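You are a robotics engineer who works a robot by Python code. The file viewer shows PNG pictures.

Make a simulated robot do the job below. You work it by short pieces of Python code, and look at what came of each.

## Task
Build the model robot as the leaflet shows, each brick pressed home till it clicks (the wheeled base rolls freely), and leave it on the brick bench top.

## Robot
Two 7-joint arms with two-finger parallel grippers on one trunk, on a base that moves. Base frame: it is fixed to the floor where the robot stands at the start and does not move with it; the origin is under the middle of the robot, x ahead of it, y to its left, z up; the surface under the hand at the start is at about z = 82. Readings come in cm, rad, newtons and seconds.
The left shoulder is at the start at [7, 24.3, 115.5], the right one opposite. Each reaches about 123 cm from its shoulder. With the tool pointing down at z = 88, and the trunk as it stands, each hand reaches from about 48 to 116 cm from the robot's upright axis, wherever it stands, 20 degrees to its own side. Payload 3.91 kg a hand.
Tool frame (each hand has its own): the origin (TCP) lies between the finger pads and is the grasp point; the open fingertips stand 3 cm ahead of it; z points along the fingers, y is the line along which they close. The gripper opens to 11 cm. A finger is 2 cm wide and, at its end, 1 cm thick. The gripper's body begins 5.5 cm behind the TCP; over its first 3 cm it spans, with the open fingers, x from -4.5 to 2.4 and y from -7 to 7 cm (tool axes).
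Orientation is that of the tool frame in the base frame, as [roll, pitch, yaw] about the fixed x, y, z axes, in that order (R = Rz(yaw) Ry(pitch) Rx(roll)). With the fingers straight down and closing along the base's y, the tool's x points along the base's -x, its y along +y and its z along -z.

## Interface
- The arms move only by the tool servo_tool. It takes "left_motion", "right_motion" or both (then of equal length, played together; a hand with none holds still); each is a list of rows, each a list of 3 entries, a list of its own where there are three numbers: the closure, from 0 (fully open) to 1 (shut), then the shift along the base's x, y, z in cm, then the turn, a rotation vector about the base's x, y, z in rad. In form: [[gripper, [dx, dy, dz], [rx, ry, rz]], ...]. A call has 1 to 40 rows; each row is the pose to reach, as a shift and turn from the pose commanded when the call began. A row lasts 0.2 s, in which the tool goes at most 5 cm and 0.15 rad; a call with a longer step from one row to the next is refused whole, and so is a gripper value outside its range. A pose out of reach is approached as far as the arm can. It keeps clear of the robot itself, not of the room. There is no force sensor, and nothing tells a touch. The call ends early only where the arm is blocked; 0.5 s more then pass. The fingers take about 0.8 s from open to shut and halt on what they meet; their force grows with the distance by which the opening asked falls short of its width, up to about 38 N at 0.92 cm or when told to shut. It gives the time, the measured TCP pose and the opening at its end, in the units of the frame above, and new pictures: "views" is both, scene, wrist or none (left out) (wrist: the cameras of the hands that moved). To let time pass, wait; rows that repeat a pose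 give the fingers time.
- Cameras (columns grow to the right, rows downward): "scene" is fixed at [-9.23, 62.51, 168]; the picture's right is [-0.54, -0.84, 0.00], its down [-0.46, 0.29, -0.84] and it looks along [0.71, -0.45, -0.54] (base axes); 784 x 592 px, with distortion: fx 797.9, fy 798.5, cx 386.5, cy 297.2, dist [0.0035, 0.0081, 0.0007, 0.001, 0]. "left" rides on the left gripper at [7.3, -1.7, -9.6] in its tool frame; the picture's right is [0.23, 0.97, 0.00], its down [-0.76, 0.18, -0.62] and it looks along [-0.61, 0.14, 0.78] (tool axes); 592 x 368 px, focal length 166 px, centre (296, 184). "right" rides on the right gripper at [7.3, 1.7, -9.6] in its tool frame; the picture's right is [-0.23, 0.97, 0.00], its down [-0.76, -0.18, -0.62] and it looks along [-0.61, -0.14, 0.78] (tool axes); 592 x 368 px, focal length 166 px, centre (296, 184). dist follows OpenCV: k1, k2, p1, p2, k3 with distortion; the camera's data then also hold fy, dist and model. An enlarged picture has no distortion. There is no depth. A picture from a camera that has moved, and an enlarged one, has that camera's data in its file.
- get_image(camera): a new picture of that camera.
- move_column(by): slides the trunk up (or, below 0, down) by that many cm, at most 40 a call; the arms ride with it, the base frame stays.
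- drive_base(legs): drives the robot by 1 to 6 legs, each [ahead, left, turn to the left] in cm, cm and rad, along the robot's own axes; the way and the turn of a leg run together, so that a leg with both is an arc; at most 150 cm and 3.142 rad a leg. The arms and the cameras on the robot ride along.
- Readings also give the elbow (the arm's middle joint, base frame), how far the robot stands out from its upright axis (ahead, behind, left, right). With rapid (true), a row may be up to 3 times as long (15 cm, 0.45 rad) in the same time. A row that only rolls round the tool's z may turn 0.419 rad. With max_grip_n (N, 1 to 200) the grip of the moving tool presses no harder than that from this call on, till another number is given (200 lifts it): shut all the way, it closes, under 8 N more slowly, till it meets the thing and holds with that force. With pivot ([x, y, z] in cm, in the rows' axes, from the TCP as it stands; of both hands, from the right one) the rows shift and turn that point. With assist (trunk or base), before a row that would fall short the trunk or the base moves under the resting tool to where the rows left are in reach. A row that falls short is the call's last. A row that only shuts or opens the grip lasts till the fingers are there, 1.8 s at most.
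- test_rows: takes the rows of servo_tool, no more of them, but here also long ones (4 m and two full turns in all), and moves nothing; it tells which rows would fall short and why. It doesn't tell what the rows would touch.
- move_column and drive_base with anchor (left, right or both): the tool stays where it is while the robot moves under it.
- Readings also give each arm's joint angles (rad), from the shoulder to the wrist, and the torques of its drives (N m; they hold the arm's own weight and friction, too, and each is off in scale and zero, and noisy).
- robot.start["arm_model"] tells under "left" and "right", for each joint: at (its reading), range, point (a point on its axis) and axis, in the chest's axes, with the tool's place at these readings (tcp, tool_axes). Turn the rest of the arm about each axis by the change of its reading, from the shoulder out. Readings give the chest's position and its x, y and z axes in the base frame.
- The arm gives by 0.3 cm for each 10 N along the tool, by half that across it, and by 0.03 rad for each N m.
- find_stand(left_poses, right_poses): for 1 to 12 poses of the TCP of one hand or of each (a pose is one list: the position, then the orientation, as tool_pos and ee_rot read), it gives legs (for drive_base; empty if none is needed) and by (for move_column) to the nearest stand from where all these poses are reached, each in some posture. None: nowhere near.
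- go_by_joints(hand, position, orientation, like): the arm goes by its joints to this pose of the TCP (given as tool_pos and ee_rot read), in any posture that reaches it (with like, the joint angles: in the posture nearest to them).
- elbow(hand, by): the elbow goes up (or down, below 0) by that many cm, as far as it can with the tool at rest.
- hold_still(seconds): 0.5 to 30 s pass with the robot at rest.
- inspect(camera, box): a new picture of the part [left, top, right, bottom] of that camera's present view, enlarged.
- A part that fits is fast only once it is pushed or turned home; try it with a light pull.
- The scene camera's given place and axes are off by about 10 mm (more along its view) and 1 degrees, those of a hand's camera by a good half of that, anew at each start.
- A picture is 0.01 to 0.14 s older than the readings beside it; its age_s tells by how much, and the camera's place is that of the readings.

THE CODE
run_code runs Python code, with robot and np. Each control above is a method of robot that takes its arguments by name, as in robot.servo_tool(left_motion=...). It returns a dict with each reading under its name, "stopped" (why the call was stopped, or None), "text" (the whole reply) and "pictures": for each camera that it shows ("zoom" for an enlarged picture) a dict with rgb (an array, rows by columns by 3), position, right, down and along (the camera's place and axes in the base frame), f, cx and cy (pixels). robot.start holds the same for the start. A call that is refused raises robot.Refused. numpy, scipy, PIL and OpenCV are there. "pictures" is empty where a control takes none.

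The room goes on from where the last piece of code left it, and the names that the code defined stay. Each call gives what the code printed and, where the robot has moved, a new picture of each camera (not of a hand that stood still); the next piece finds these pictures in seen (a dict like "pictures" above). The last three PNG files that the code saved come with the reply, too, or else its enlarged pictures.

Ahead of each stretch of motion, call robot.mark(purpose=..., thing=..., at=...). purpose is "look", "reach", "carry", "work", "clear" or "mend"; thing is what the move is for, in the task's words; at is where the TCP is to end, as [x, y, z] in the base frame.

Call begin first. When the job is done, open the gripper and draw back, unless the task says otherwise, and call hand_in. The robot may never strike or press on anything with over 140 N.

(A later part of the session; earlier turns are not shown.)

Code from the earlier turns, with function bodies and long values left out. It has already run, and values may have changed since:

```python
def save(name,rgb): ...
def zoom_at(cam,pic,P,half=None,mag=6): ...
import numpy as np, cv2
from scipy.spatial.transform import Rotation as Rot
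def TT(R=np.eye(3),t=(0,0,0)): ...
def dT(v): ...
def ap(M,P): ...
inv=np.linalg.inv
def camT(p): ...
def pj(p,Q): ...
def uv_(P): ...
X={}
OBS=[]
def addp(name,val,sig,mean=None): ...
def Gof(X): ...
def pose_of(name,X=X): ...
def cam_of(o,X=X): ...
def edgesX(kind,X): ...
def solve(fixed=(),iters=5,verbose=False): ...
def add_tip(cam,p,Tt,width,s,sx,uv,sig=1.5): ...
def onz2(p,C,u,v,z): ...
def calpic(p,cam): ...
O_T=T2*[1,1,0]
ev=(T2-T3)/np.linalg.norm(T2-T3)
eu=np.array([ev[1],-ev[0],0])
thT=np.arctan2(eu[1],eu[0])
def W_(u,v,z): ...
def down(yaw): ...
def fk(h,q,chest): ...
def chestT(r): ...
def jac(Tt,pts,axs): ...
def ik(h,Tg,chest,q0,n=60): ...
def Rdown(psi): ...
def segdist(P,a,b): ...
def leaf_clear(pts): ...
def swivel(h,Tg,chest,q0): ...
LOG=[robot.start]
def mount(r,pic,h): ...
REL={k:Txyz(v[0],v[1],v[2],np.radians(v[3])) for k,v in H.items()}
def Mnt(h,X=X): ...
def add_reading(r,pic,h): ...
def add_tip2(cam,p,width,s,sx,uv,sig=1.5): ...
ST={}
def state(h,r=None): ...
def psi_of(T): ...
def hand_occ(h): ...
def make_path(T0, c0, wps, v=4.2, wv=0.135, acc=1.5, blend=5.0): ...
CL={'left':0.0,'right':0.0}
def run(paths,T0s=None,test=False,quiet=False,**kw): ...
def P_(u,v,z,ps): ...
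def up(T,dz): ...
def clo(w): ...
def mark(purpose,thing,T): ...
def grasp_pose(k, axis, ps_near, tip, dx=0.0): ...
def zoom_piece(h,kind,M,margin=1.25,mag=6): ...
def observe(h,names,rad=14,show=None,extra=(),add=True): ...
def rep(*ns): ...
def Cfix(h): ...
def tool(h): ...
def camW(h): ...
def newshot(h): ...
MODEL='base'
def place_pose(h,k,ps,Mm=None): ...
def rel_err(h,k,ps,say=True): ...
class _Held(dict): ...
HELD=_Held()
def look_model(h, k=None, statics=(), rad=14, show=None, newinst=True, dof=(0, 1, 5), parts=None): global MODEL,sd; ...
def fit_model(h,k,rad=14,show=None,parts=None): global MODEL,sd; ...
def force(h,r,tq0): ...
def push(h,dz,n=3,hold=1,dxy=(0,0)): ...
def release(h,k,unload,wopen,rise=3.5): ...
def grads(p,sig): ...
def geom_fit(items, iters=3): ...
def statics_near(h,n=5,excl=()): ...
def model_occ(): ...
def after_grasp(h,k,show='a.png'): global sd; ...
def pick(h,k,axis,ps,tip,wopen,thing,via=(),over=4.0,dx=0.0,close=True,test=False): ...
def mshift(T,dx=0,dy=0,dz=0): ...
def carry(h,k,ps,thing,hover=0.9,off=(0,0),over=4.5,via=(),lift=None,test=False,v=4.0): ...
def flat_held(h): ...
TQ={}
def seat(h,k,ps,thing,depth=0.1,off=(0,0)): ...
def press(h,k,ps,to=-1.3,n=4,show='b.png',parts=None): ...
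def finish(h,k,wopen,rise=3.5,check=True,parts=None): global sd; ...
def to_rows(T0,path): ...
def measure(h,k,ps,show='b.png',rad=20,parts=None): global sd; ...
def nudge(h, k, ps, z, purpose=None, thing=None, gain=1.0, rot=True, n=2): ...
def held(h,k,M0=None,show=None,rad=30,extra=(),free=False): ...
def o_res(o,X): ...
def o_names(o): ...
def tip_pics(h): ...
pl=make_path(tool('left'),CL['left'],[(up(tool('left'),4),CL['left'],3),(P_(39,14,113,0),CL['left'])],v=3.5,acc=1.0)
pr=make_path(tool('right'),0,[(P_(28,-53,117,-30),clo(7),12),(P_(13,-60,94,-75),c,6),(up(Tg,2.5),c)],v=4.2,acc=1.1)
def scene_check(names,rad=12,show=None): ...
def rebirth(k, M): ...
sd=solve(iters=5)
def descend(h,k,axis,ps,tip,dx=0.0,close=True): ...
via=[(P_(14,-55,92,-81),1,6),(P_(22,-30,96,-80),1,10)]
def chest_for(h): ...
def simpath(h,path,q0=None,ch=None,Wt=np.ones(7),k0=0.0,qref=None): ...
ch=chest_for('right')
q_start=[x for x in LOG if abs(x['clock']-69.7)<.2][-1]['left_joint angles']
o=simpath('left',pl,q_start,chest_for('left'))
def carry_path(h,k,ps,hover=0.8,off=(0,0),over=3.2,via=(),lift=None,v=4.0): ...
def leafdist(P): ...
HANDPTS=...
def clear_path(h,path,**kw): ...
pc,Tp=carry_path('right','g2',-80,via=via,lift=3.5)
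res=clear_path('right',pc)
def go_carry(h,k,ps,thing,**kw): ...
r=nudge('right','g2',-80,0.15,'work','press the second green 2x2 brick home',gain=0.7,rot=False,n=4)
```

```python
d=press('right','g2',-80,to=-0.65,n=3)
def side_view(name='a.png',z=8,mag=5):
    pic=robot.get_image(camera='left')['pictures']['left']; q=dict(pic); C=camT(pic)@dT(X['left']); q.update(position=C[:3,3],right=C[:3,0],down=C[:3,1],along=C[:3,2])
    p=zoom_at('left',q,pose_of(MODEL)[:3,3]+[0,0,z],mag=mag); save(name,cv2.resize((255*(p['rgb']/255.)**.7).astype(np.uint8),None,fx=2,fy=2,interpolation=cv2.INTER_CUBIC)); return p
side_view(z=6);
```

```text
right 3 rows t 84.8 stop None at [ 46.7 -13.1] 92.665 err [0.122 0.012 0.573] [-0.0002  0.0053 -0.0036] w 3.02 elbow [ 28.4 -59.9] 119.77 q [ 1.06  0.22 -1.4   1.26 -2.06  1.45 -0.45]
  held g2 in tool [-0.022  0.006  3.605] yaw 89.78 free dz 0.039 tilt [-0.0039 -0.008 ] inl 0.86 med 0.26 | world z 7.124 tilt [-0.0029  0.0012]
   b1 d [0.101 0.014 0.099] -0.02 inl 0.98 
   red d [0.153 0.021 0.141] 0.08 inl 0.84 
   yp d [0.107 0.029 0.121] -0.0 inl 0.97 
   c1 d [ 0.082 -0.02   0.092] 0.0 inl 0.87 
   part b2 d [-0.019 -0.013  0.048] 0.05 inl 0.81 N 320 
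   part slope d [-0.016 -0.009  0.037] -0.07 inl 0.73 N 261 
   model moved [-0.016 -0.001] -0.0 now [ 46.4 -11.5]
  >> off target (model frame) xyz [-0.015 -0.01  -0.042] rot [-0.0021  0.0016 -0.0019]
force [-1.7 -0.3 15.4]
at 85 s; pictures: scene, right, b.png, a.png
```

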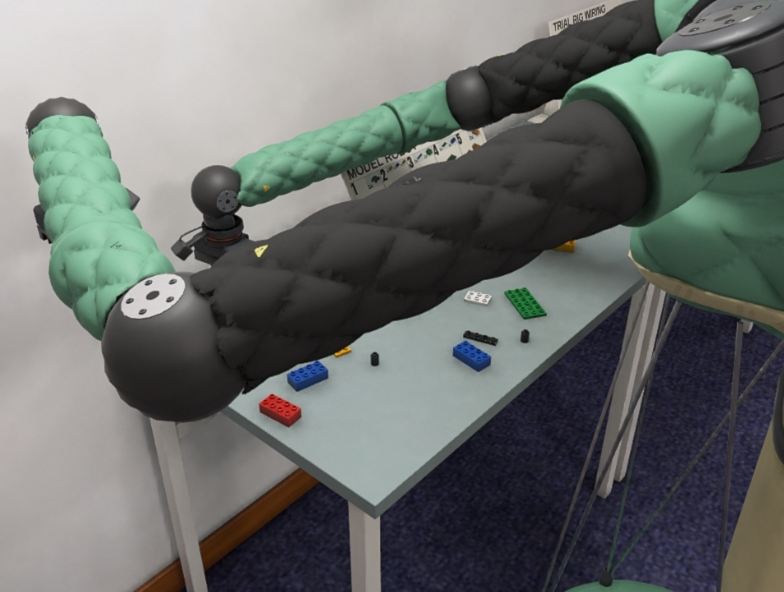

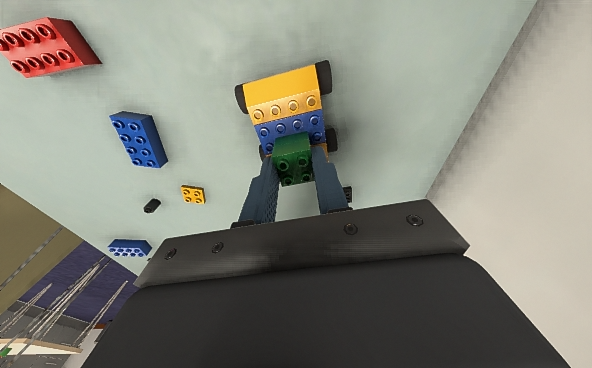

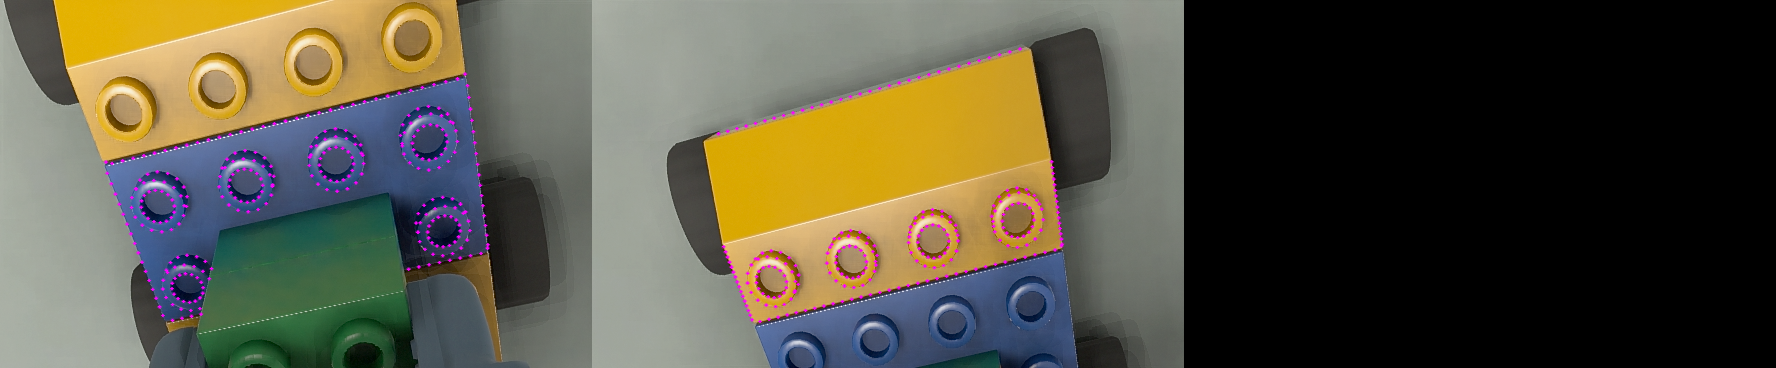

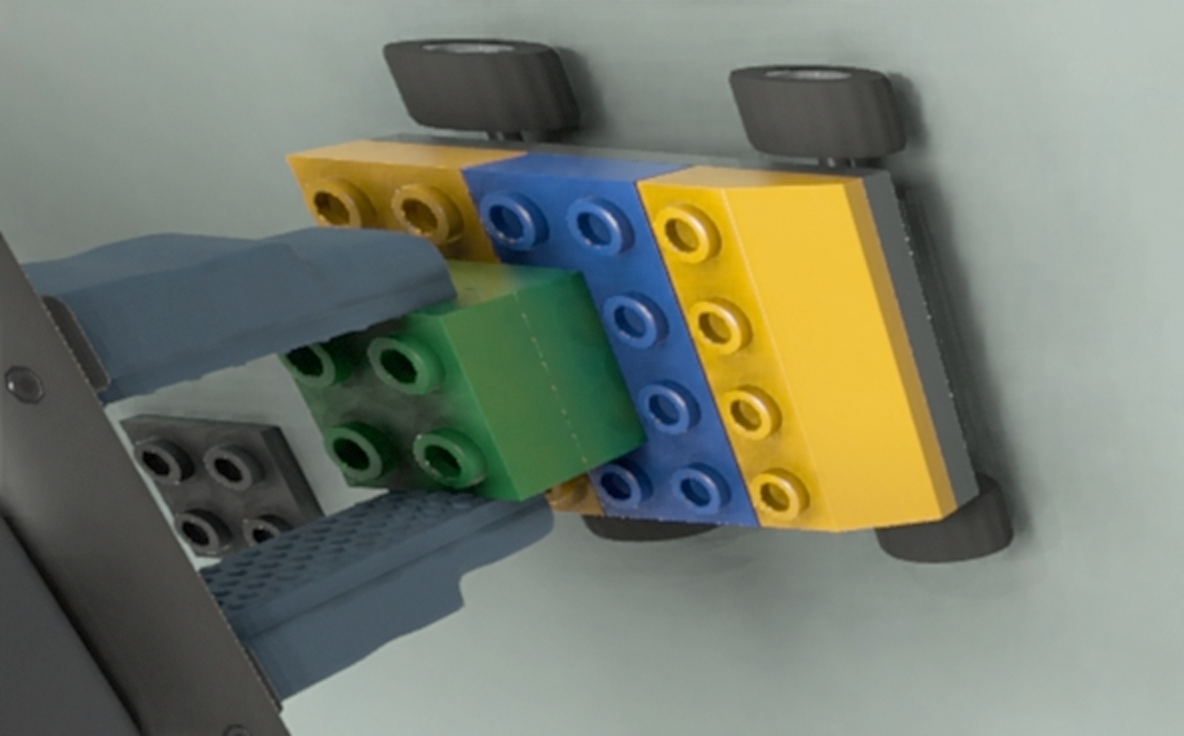

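```python
LV=dict(y2=(0,0),b2=(0,0),slope=(0,0),g1=(1,0),k14=(1,0),g2=(2,0),b3=(3,0),gp=(4,0),y1=(4,1),y3=(4,1),k22=(4,1),w1=(5,1),w2=(5,1),kp=(5,1),red=(5,2),b1=(5,2),yp=(6,2),c1=(6,2),c2=(6,2))
addp('lv',[3.22,1.92,0.64],[.05,.02,.02])
def lvz(k,X=X): return 0.0 if k=='base' else X['lv']@[1,*LV[k]]
for o in OBS:
    if 'rel' in o: o['part']=[k for k in REL if REL[k] is o['rel']][0]
def o_res(o,X):
    if 'fun' in o: return o['fun'](X)
    M=pose_of(o['inst'],X)
    if 'rel' in o:
        if 'part' not in o: o['part']=[k for k in REL if REL[k] is o['rel']][0]
        M=M@o['rel']; M[2,3]=X['zt'][0]+lvz(o['part'],X)
    Q=ap(inv(cam_of(o,X))@M,edgesX(o['kind'],X)[o['idx']])
    return ((pj(o['K'],Q)-o['q'])*o['n']).sum(1)
def o_names(o): return o['names'] if 'fun' in o else [o['cam'],o['inst'],'zt','G']+([o['shot']] if o.get('shot') else [])+(['lv'] if 'rel' in o else [])
_solve=solve
def solve(fixed=('fs',),iters=5,verbose=False):
    s=_solve(fixed,iters,verbose)
    for k in LV: REL[k][2,3]=lvz(k)
    return s
r=finish('right','g2',5.4); rep('lv','zt')
state('left',r); observe('left',['red22','kp','b1','red']); fit_model('left',None,14); rep('lv','zt')
```

```text
right 8 rows t 87.6 stop None at [ 46.7 -13.1] 96.0 err [ 0.027  0.052 -0.671] [-0.0013  0.0013 -0.0036] w 5.41 elbow [ 29.1 -60.8] 120.75 q [ 1.08  0.24 -1.38  1.31 -2.05  1.5  -0.43]
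   b1 d [0.003 0.093 0.014] -0.05 inl 0.95 
   red d [0.065 0.107 0.074] -0.03 inl 0.83 
   yp d [-0.017  0.076 -0.007] -0.05 inl 0.94 
   b3 d [0.021 0.162 0.048] 0.06 inl 0.95 
   part y2 d [-0.011 -0.002  0.047] -0.19 inl 0.92 N 180 
   part b2 d [-0.035 -0.016  0.066] -0.13 inl 0.79 N 320 
   part slope d [-0.036 -0.021  0.034] -0.28 inl 0.7 N 261 
   part g1 d [-0.034 -0.02   0.012] -0.36 inl 0.93 N 88 
   part g2 d [-0.046 -0.005 -0.01 ] -0.38 inl 0.8 N 285 
   model moved [-0.038 -0.009] -0.14 now [ 46.4 -11.6]
lv [3.2239 1.912  0.64  ] [0.0033 0.0023 0.02  ]
zt [81.9367] [0.0373]
   red22 d [ 2.031 -1.709 -1.337] -1.11 inl 0.13 REJECTED
   kp d [ 0.158 -0.137 -0.164] 0.1 inl 0.91 
   part base d [ 0.005 -0.016  0.104] 0.02 inl 0.98 N 89 
   part y2 d [-0.104 -0.053 -0.078] -0.03 inl 0.95 N 168 
   part b2 d [-0.007 -0.023  0.061] -0.01 inl 0.83 N 360 
   part slope d [ 0.    -0.017  0.07 ] -0.03 inl 0.84 N 288 
   part g1 d [-0.006 -0.03   0.025] -0.19 inl 0.73 N 56 
   part g2 d [-0.099 -0.071 -0.05 ] -0.11 inl 0.91 N 285 
   model moved [-0.009 -0.016] -0.04 now [ 46.4 -11.6]
lv [3.2229 1.9137 0.64  ] [0.0032 0.002  0.02  ]
zt [81.9368] [0.0371]
at 88 s; pictures: scene, right, b.png
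```

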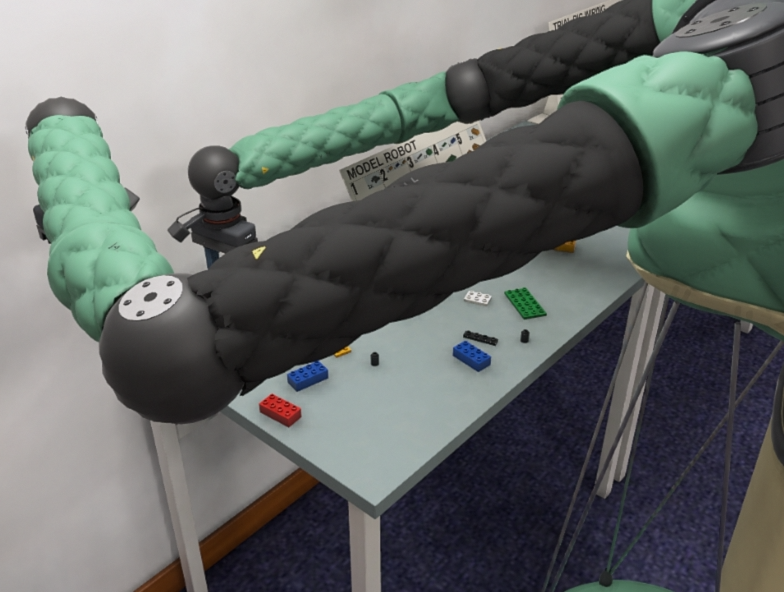

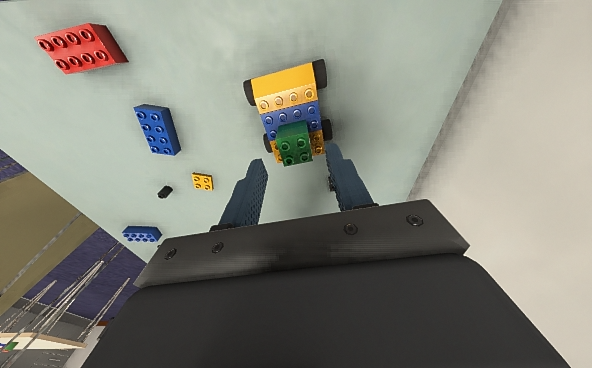

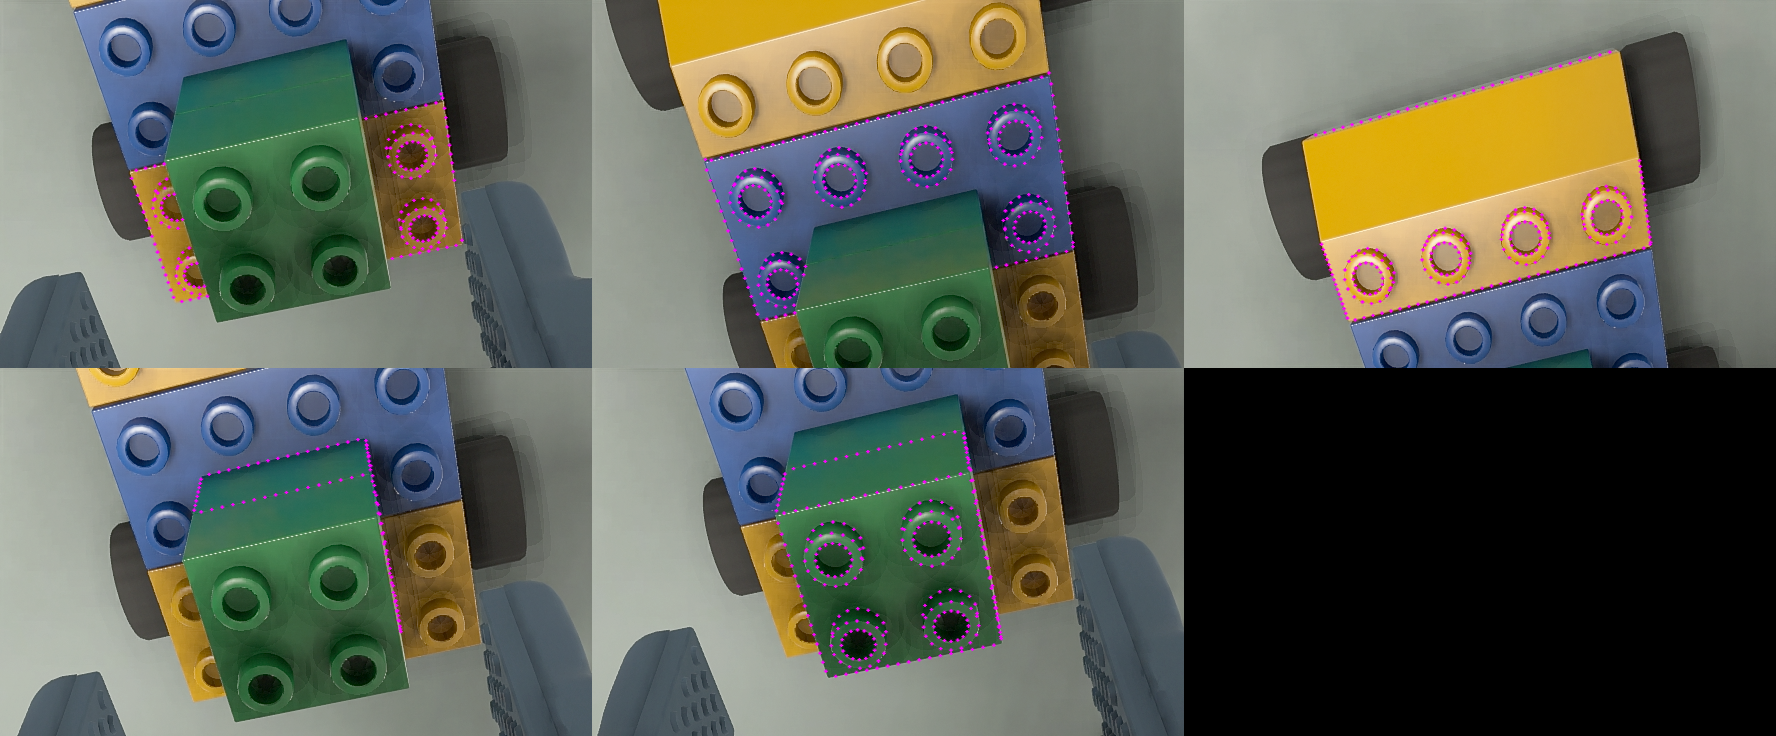

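```python
def reach_path(h,k,axis,ps,tip,wopen,via=(),stop=2.2,over=6.0,dx=0.0):
    Tg=grasp_pose(k,axis,ps,tip,dx); c=clo(wopen)
    return make_path(tool(h),CL[h],[(v_ if isinstance(v_,tuple) else (v_,c,8)) for v_ in via]+[(up(Tg,over),c,3),(up(Tg,stop),c)],v=4.2,acc=1.1),Tg
def go_reach(h,k,axis,ps,tip,wopen,thing,mingap=1.5,**kw):
    global sd
    pr,Tg=reach_path(h,k,axis,ps,tip,wopen,**kw); res=clear_path(h,pr)
    assert res[:,0].min()>mingap and res[:,1].min()>2 and res[:,2].min()>1.5
    t=run({h:pr},test=True); assert 'every row' in t['text']
    mark('reach',thing,Tg); r=run({h:pr}); n0=len(OBS)
    observe(h,[k]+statics_near(h,3,excl=(k,)),rad=26,extra=model_occ(),show='b.png'); sd=solve(iters=4)
    ok=any(o.get('inst')==k for o in OBS[n0:]); print('piece seen at its place:',ok,'psi',np.degrees(psi_of(tool(h))-thT).round(1)); return ok
scene_check(['k14'])
ok=go_reach('right','k14',0,-74,0.08,8.2,'black 1x4 plate (step 3)',via=[(P_(25,-27,95,-77),clo(7.5),12)])
pc=make_path(tool('right'),1,[(P_(22,-28,96,-80),1,10),(P_(46,-10,95,-80),1),(P_(46,-10.8,89.2,-80),1)]); clear_path('right',pc);
```

```text
scene k14 d [-0.   -0.01] 0.0 inl 0.93
forearm gap 4.6 row 1 end 18.3 | hand gap 8.5 | wall gap 15.6 | elbow z [120. 116. 115.] q end [ 0.76  0.8  -1.59  2.22 -2.39  1.44 -0.12]
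16 rows: every row is in reach
right 16 rows t 91.3 stop None at [ 12.2 -42.3] 87.318 err [-0.041 -0.021  0.101] [-0.0007  0.0013 -0.0043] w 8.12 elbow [ 16.6 -91.7] 115.6 q [ 0.75  0.8  -1.59  2.21 -2.4   1.44 -0.12]
   k14 d [-0.011  0.054 -0.004] 0.09 inl 0.94 
   b3 d [-0.018  0.06  -0.021] -0.17 inl 0.7 
piece seen at its place: True psi -74.1
forearm gap 2.8 row 15 end 2.8 | hand gap 8.7 | wall gap 15.8 | elbow z [115. 117. 117.] q end [ 1.03  0.16 -1.4   1.16 -2.09  1.42 -0.49]
at 91 s; pictures: scene, right, b.png
```

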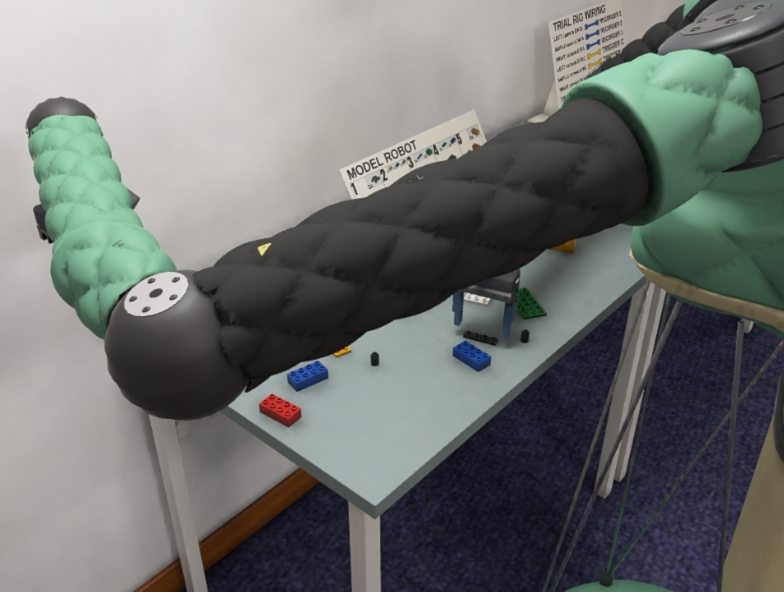

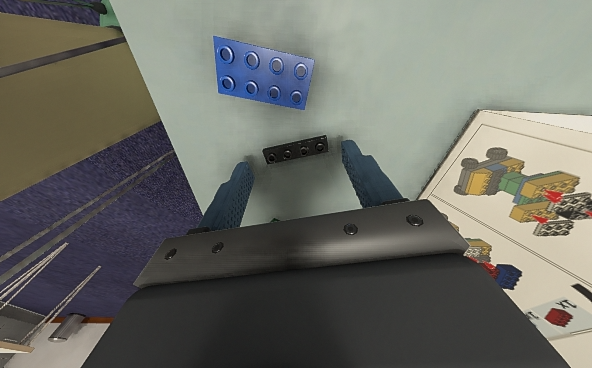

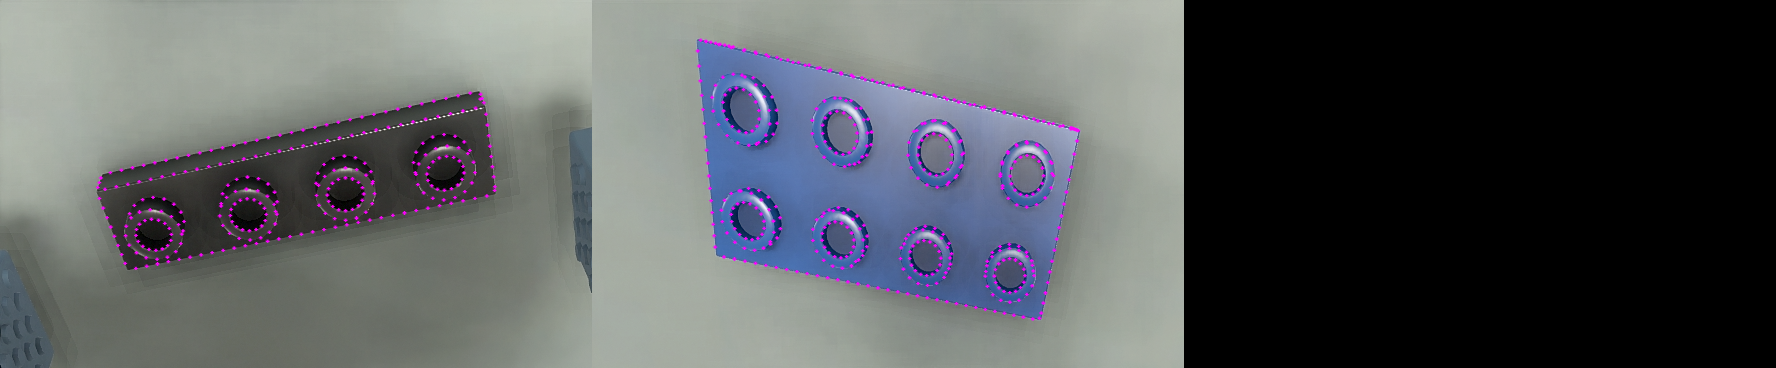

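```python
r=descend('right','k14',0,-74,0.13)
M=after_grasp('right','k14')
```

```text
right 5 rows t 93.3 stop None at [ 12.3 -42.2] 85.028 err [-0.03   0.036 -0.036] [ 0.0039 -0.0034  0.0053] w 6.3 elbow [ 15.9 -91.3] 114.81 q [ 0.73  0.78 -1.6   2.17 -2.43  1.41 -0.13]
   b3 d [ 0.032  0.042 -0.004] 0.08 inl 0.75 
  held k14 in tool [ 0.004 -0.004  3.101] yaw 90.16 free dz -0.0 tilt [ 0.0036 -0.0038] inl 0.92 med 0.27 | world z 0.0 tilt [0. 0.]
at 93 s; pictures: scene, right, a.png
```

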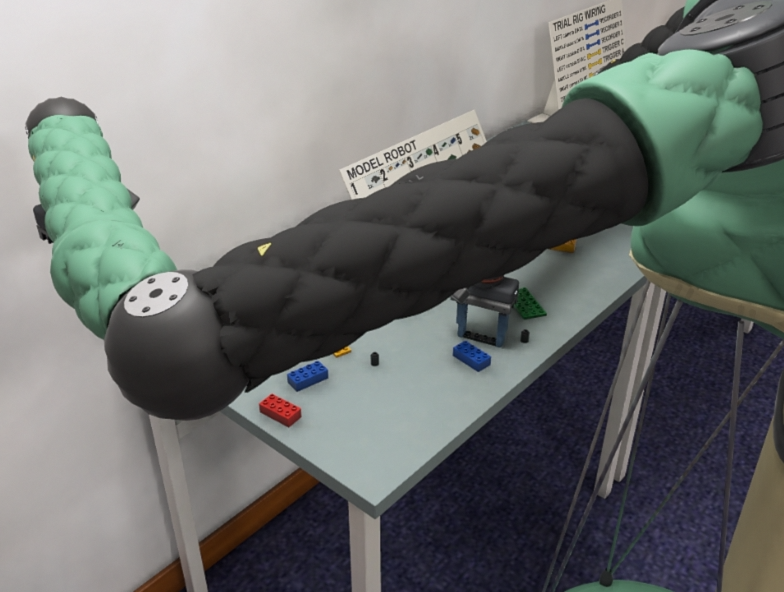

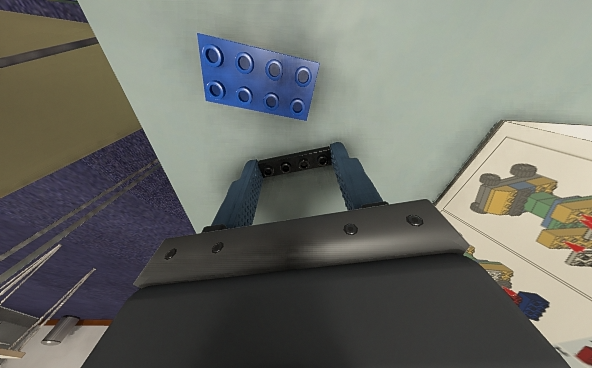

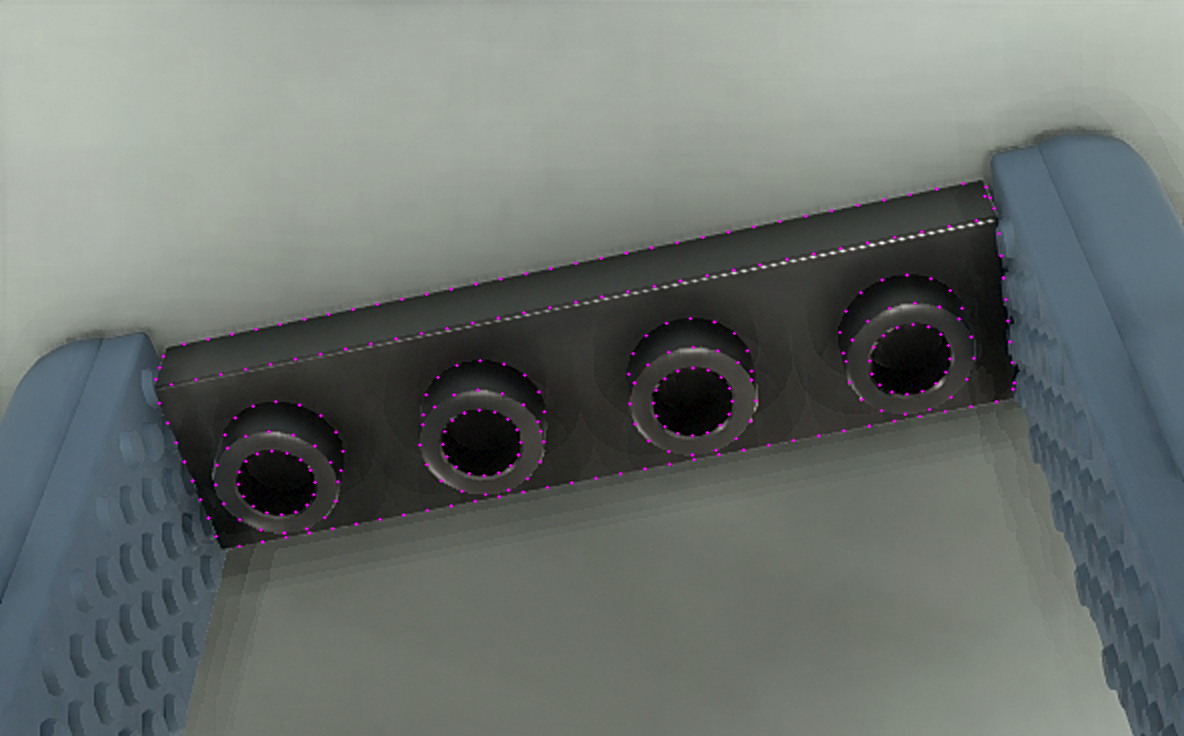

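```python
def precheck():
    state('left',ST['right']['r']); st=statics_near('left',3)
    observe('left',st,rad=14,extra=model_occ()); fit_model('left',None,16)
precheck()
r=go_carry('right','k14',-80,'black 1x4 plate onto the model',via=[(P_(23,-26,96.5,-78),1,12)],lift=6,over=6.2,off=(0.45,0),hover=0.85)
Tp,d,w=measure('right','k14',-80,rad=22)
```

```text
kp d [ 0.209 -0.199 -0.241] 0.09 inl 0.94 
   part base d [0.03  0.015 0.13 ] 0.06 inl 0.97 N 89 
   part y2 d [-0.072 -0.024 -0.057] 0.06 inl 0.91 N 184 
   part b2 d [-0.015 -0.003  0.033] 0.03 inl 0.82 N 360 
   part slope d [-0.021 -0.001  0.019] 0.02 inl 0.88 N 288 
   part g1 d [-0.079 -0.037 -0.081] -0.07 inl 0.77 N 56 
   part g2 d [-0.09  -0.044 -0.054] -0.15 inl 0.96 N 253 
   model moved [0.006 0.002] 0.02 now [ 46.4 -11.6]
forearm gap 3.4 row 18 end 3.4 | hand gap 9.8 | wall gap 15.7 | elbow z [115. 116. 118.] q end [ 1.04  0.16 -1.4   1.17 -2.09  1.44 -0.48]
19 rows: every row is in reach
right 19 rows t 97.5 stop None at [ 46.2 -10.2] 90.966 err [-0.003  0.159 -0.057] [ 0.0007  0.0003 -0.0021] w 6.3 elbow [ 28.2 -57.2] 119.34 q [ 1.06  0.17 -1.42  1.2  -2.08  1.43 -0.45]
  held k14 in tool [ 0.006 -0.003  3.102] yaw 90.19 free dz 0.028 tilt [-0.0076 -0.0133] inl 0.77 med 0.47 | world z 5.93 tilt [ 0.0003 -0.0007]
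   b1 d [-0.034  0.062 -0.005] -0.03 inl 0.98 
   red d [0.027 0.091 0.055] -0.01 inl 0.91 
   yp d [-0.039  0.082  0.004] -0.03 inl 0.97 
   c1 d [-0.046  0.067  0.005] 0.0 inl 0.89 
   part y2 d [-0.001  0.018 -0.045] -0.06 inl 0.89 N 166 
   part b2 d [0.049 0.005 0.041] -0.07 inl 0.85 N 106 
   part slope d [ 0.008  0.024 -0.043] -0.02 inl 0.9 N 230 
   part g2 d [-0.018  0.017 -0.05 ] -0.26 inl 0.94 N 187 
   model moved [0.017 0.014] -0.01 now [ 46.4 -11.6]
  >> off target (model frame) xyz [ 0.532 -0.075  0.839] rot [-0.0023  0.0003 -0.0014]
at 97 s; pictures: scene, right, b.png
```

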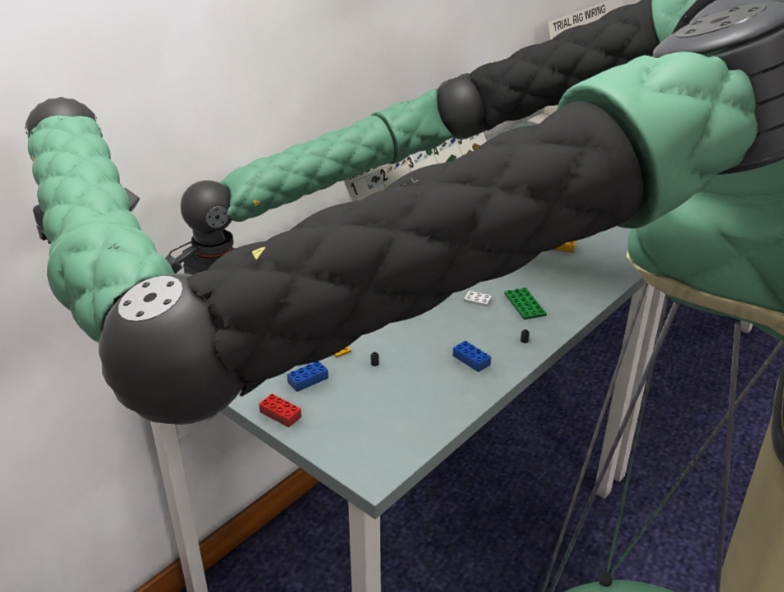

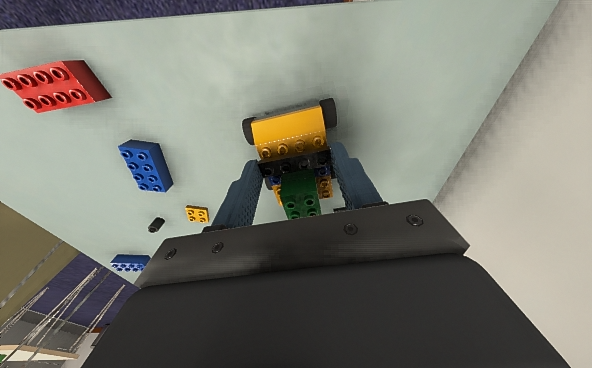

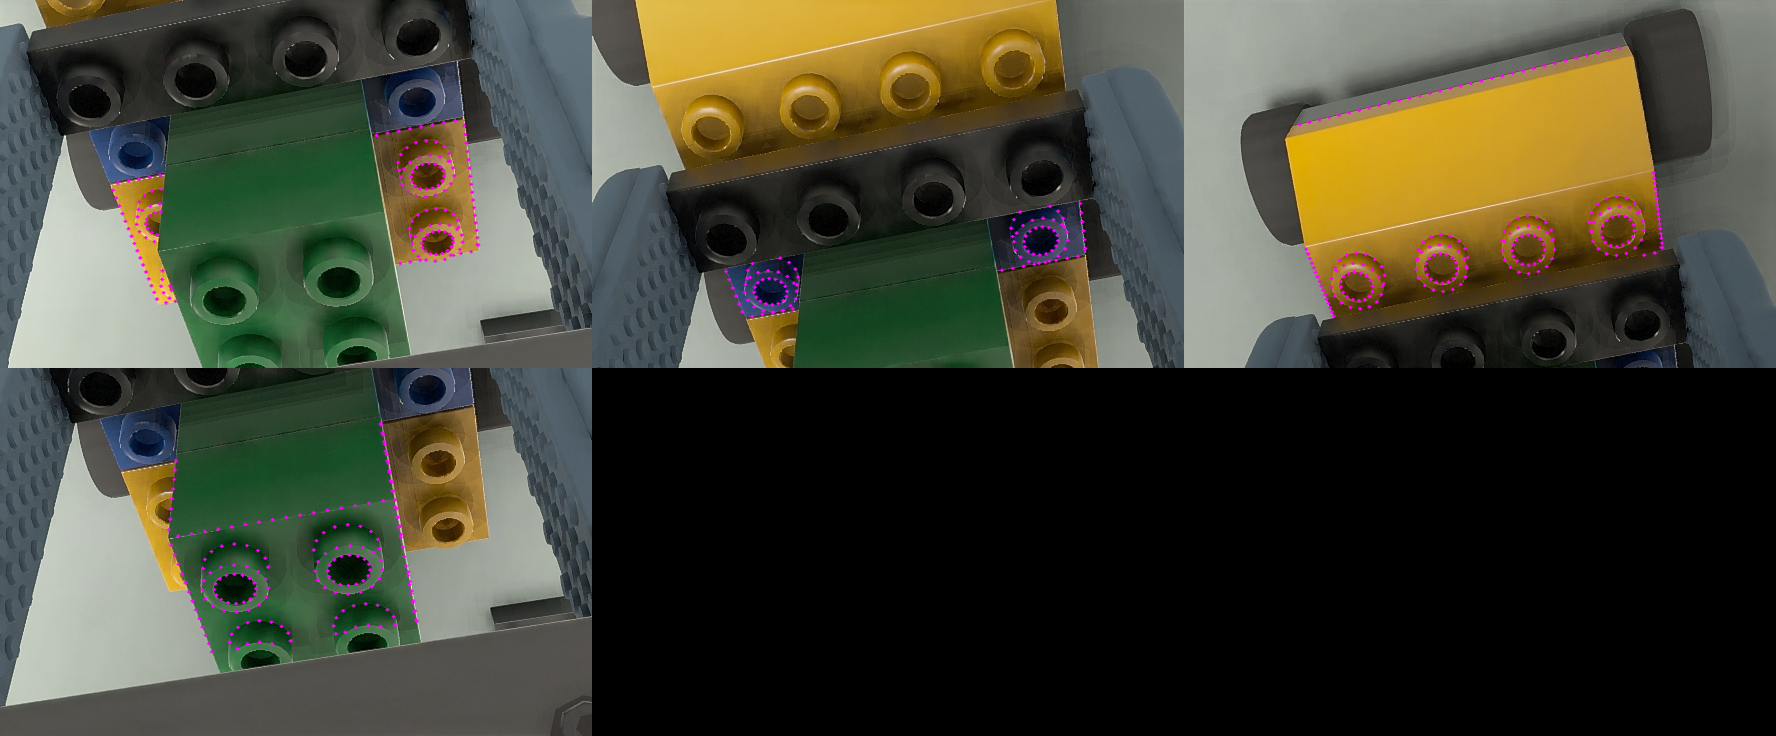

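```python
def nudge(h,k,ps,z,purpose=None,thing=None,gain=1.0,rot=True,n=2,aim=(0,0)):
    Tp,d,w=rel_err(h,k,ps,say=False); T=tool(h); Rm=pose_of(MODEL)[:3,:3]
    cz=ST[h].get('cmd_z'); dz=z-(d[2] if cz is None else cz); e=-gain*(d[:2]-np.array(aim))
    c=(T@HELD[h])[:3,3]; wv=-Rm@(w*([0,0,1] if rot is True else [1,1,1])) if rot else np.zeros(3); pl=[]
    for i in range(n):
        f=(i+1)/n; fl=f if dz>-0.3 and dz<0.1 else min(1,f*2); f=f*f*(3-2*f) if n>2 else f; R=Rot.from_rotvec(wv*fl).as_matrix()
        if dz>0.1: fl,f=f,fl
        pl.append((TT(R,c-R@c+Rm@np.array([e[0]*fl,e[1]*fl,dz*f]))@T,1.0))
    if purpose: mark(purpose,thing,Tp)
    ST[h]['cmd_z']=z
    return run({h:pl})
def set_on(h,k,ps,thing,aim=(0,0),parts=None,z1=0.65):
    # line up just over the studs (only if needed), then set down lightly
    Tp,d,w=rel_err(h,k,ps,say=False); mark('work',thing,Tp)
    if np.hypot(d[0],d[1])>0.09 or abs(w[2])>0.012:
        nudge(h,k,ps,z1,n=3 if np.hypot(d[0],d[1])>0.25 else 2,aim=aim); Tp,d,w=measure(h,k,ps,parts=parts)
    if np.hypot(d[0],d[1])>0.16: print('still off'); return d
    r=nudge(h,k,ps,0.15,gain=0.8,rot=False,n=4); Tp,d,w=measure(h,k,ps,parts=parts); print('force',force(h,r,TQ[h])); return d
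d=set_on('right','k14',-80,'press the black 1x4 plate home',aim=(0.04,0))
```

```text
right 3 rows t 98.4 stop None at [ 46.3 -10.8] 90.872 err [ 0.032 -0.007  0.048] [ 0.0001  0.0007 -0.0017] w 6.3 elbow [ 27.7 -57.8] 119.29 q [ 1.05  0.18 -1.42  1.21 -2.08  1.43 -0.46]
  held k14 in tool [ 0.006 -0.004  3.104] yaw 90.18 free dz 0.03 tilt [-0.0047 -0.0108] inl 0.8 med 0.45 | world z 5.835 tilt [-0.0015 -0.0009]
   b1 d [-0.038  0.057  0.113] -0.0 inl 0.98 
   red d [0.008 0.07  0.153] 0.08 inl 0.93 
   yp d [-0.034  0.077  0.123] -0.03 inl 0.97 
   c1 d [-0.034  0.06   0.121] -0.0 inl 0.89 
   part y2 d [-0.018 -0.003 -0.021] -0.07 inl 0.85 N 168 
   part b2 d [-0.008 -0.021  0.025] 0.06 inl 0.74 N 125 
   part slope d [-0.005 -0.006  0.008] -0.03 inl 0.91 N 262 
   part g2 d [-0.029 -0.001 -0.02 ] -0.25 inl 0.9 N 232 
   model moved [-0.01  -0.006] 0.0 now [ 46.4 -11.6]
  >> off target (model frame) xyz [-0.035 -0.026  0.609] rot [-0.0028  0.0001 -0.0016]
right 4 rows t 99.5 stop None at [ 46.4 -10.8] 90.561 err [0.125 0.029 0.271] [ 0.0019 -0.0001  0.002 ] w 6.3 elbow [ 27.4 -57.8] 118.35 q [ 1.04  0.18 -1.4   1.2  -2.09  1.43 -0.46]
  held k14 in tool [ 0.003 -0.004  3.109] yaw 90.16 free dz 0.026 tilt [-0.0056 -0.0078] inl 0.81 med 0.42 | world z 5.516 tilt [-0.0027 -0.003 ]
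   b1 d [ 0.175 -0.023  0.049] 0.17 inl 0.98 
   red d [ 0.185 -0.022  0.079] 0.21 inl 0.91 
   yp d [ 0.193 -0.009  0.043] 0.1 inl 0.97 
   c1 d [ 0.214 -0.003  0.048] -0.0 inl 0.88 
   part y2 d [ 0.04   0.025 -0.014] -0.22 inl 0.89 N 163 
   part b2 d [0.049 0.01  0.024] -0.07 inl 0.91 N 129 
   part slope d [0.054 0.01  0.011] -0.13 inl 0.93 N 262 
   part g2 d [ 0.032  0.023 -0.008] -0.27 inl 0.92 N 198 
   model moved [0.053 0.018] -0.11 now [ 46.4 -11.5]
  >> off target (model frame) xyz [-0.015  0.003  0.308] rot [-0.0028 -0.0001  0.001 ]
force [-0.8 -0.7  5. ]
at 100 s; pictures: scene, right, b.png
```

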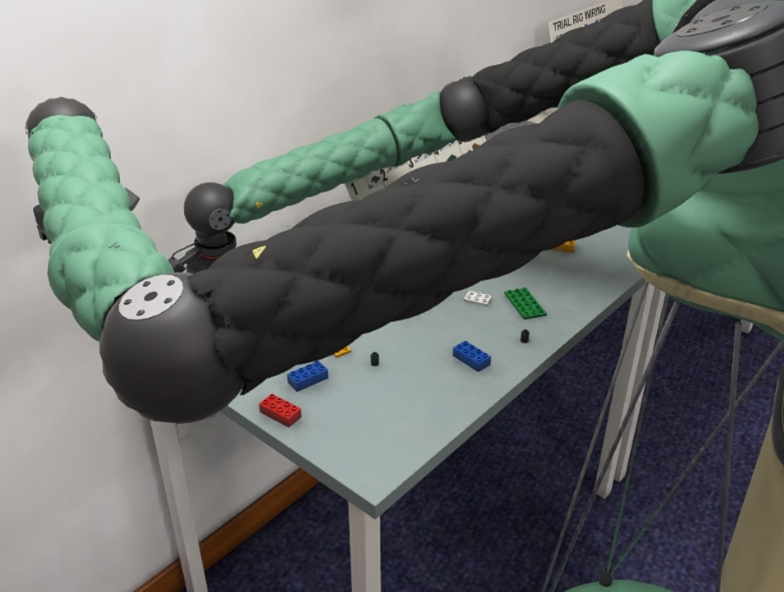

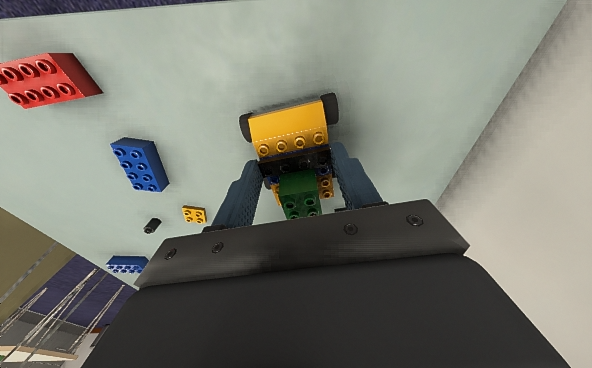

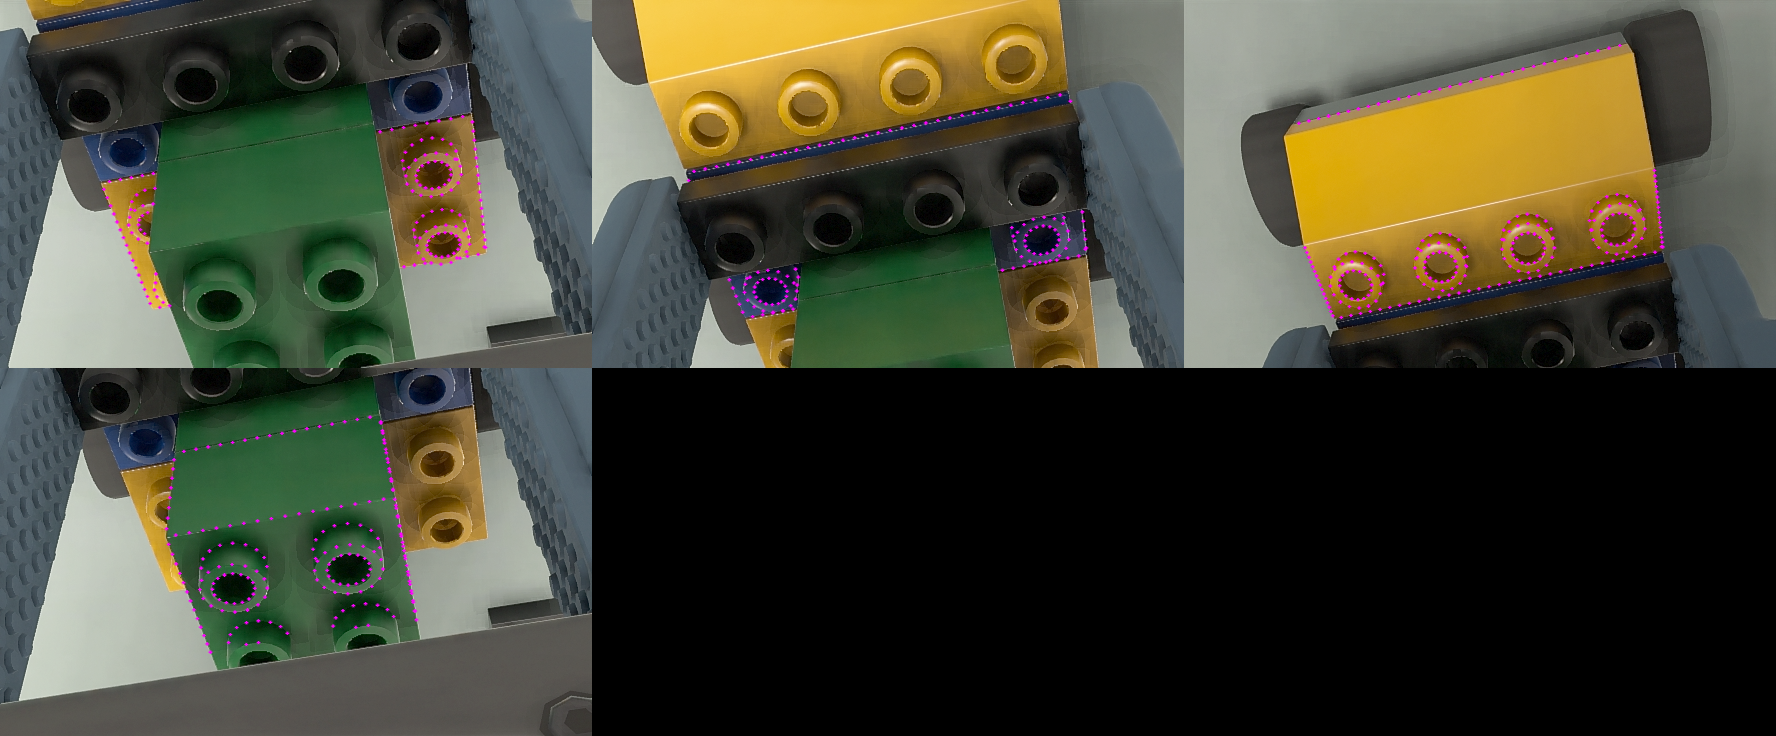

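```python
d=press('right','k14',-80,to=-0.65,n=3)
side_view(z=6);
```

```text
right 3 rows t 100.7 stop None at [ 46.3 -10.7] 90.14 err [0.045 0.091 0.45 ] [ 0.0019  0.0021 -0.0015] w 6.3 elbow [ 27.5 -57.3] 118.29 q [ 1.04  0.17 -1.4   1.19 -2.09  1.42 -0.47]
  held k14 in tool [-0.002 -0.004  3.108] yaw 90.12 free dz 0.001 tilt [0.0002 0.0143] inl 0.81 med 0.42 | world z 5.094 tilt [-0.0004 -0.0033]
   b1 d [ 0.068  0.018 -0.025] -0.04 inl 0.97 
   red d [0.108 0.038 0.009] -0.01 inl 0.86 
   yp d [ 0.059  0.021 -0.031] -0.04 inl 0.98 
   c1 d [ 0.061  0.042 -0.025] 0.0 inl 0.87 
   part y2 d [ 0.099 -0.002 -0.026] -0.09 inl 0.9 N 160 
   part b2 d [ 0.058 -0.013 -0.036] 0.23 inl 0.79 N 141 
   part slope d [ 0.11  -0.004 -0.002] -0.03 inl 0.95 N 262 
   part g2 d [ 0.089  0.    -0.019] -0.25 inl 0.88 N 181 
   model moved [ 0.101 -0.005] 0.03 now [ 46.4 -11.4]
  >> off target (model frame) xyz [-0.013  0.001 -0.012] rot [-0.002  -0.0016  0.0012]
force [-1.6 -0.1 13.9]
at 101 s; pictures: scene, right, b.png, a.png
```

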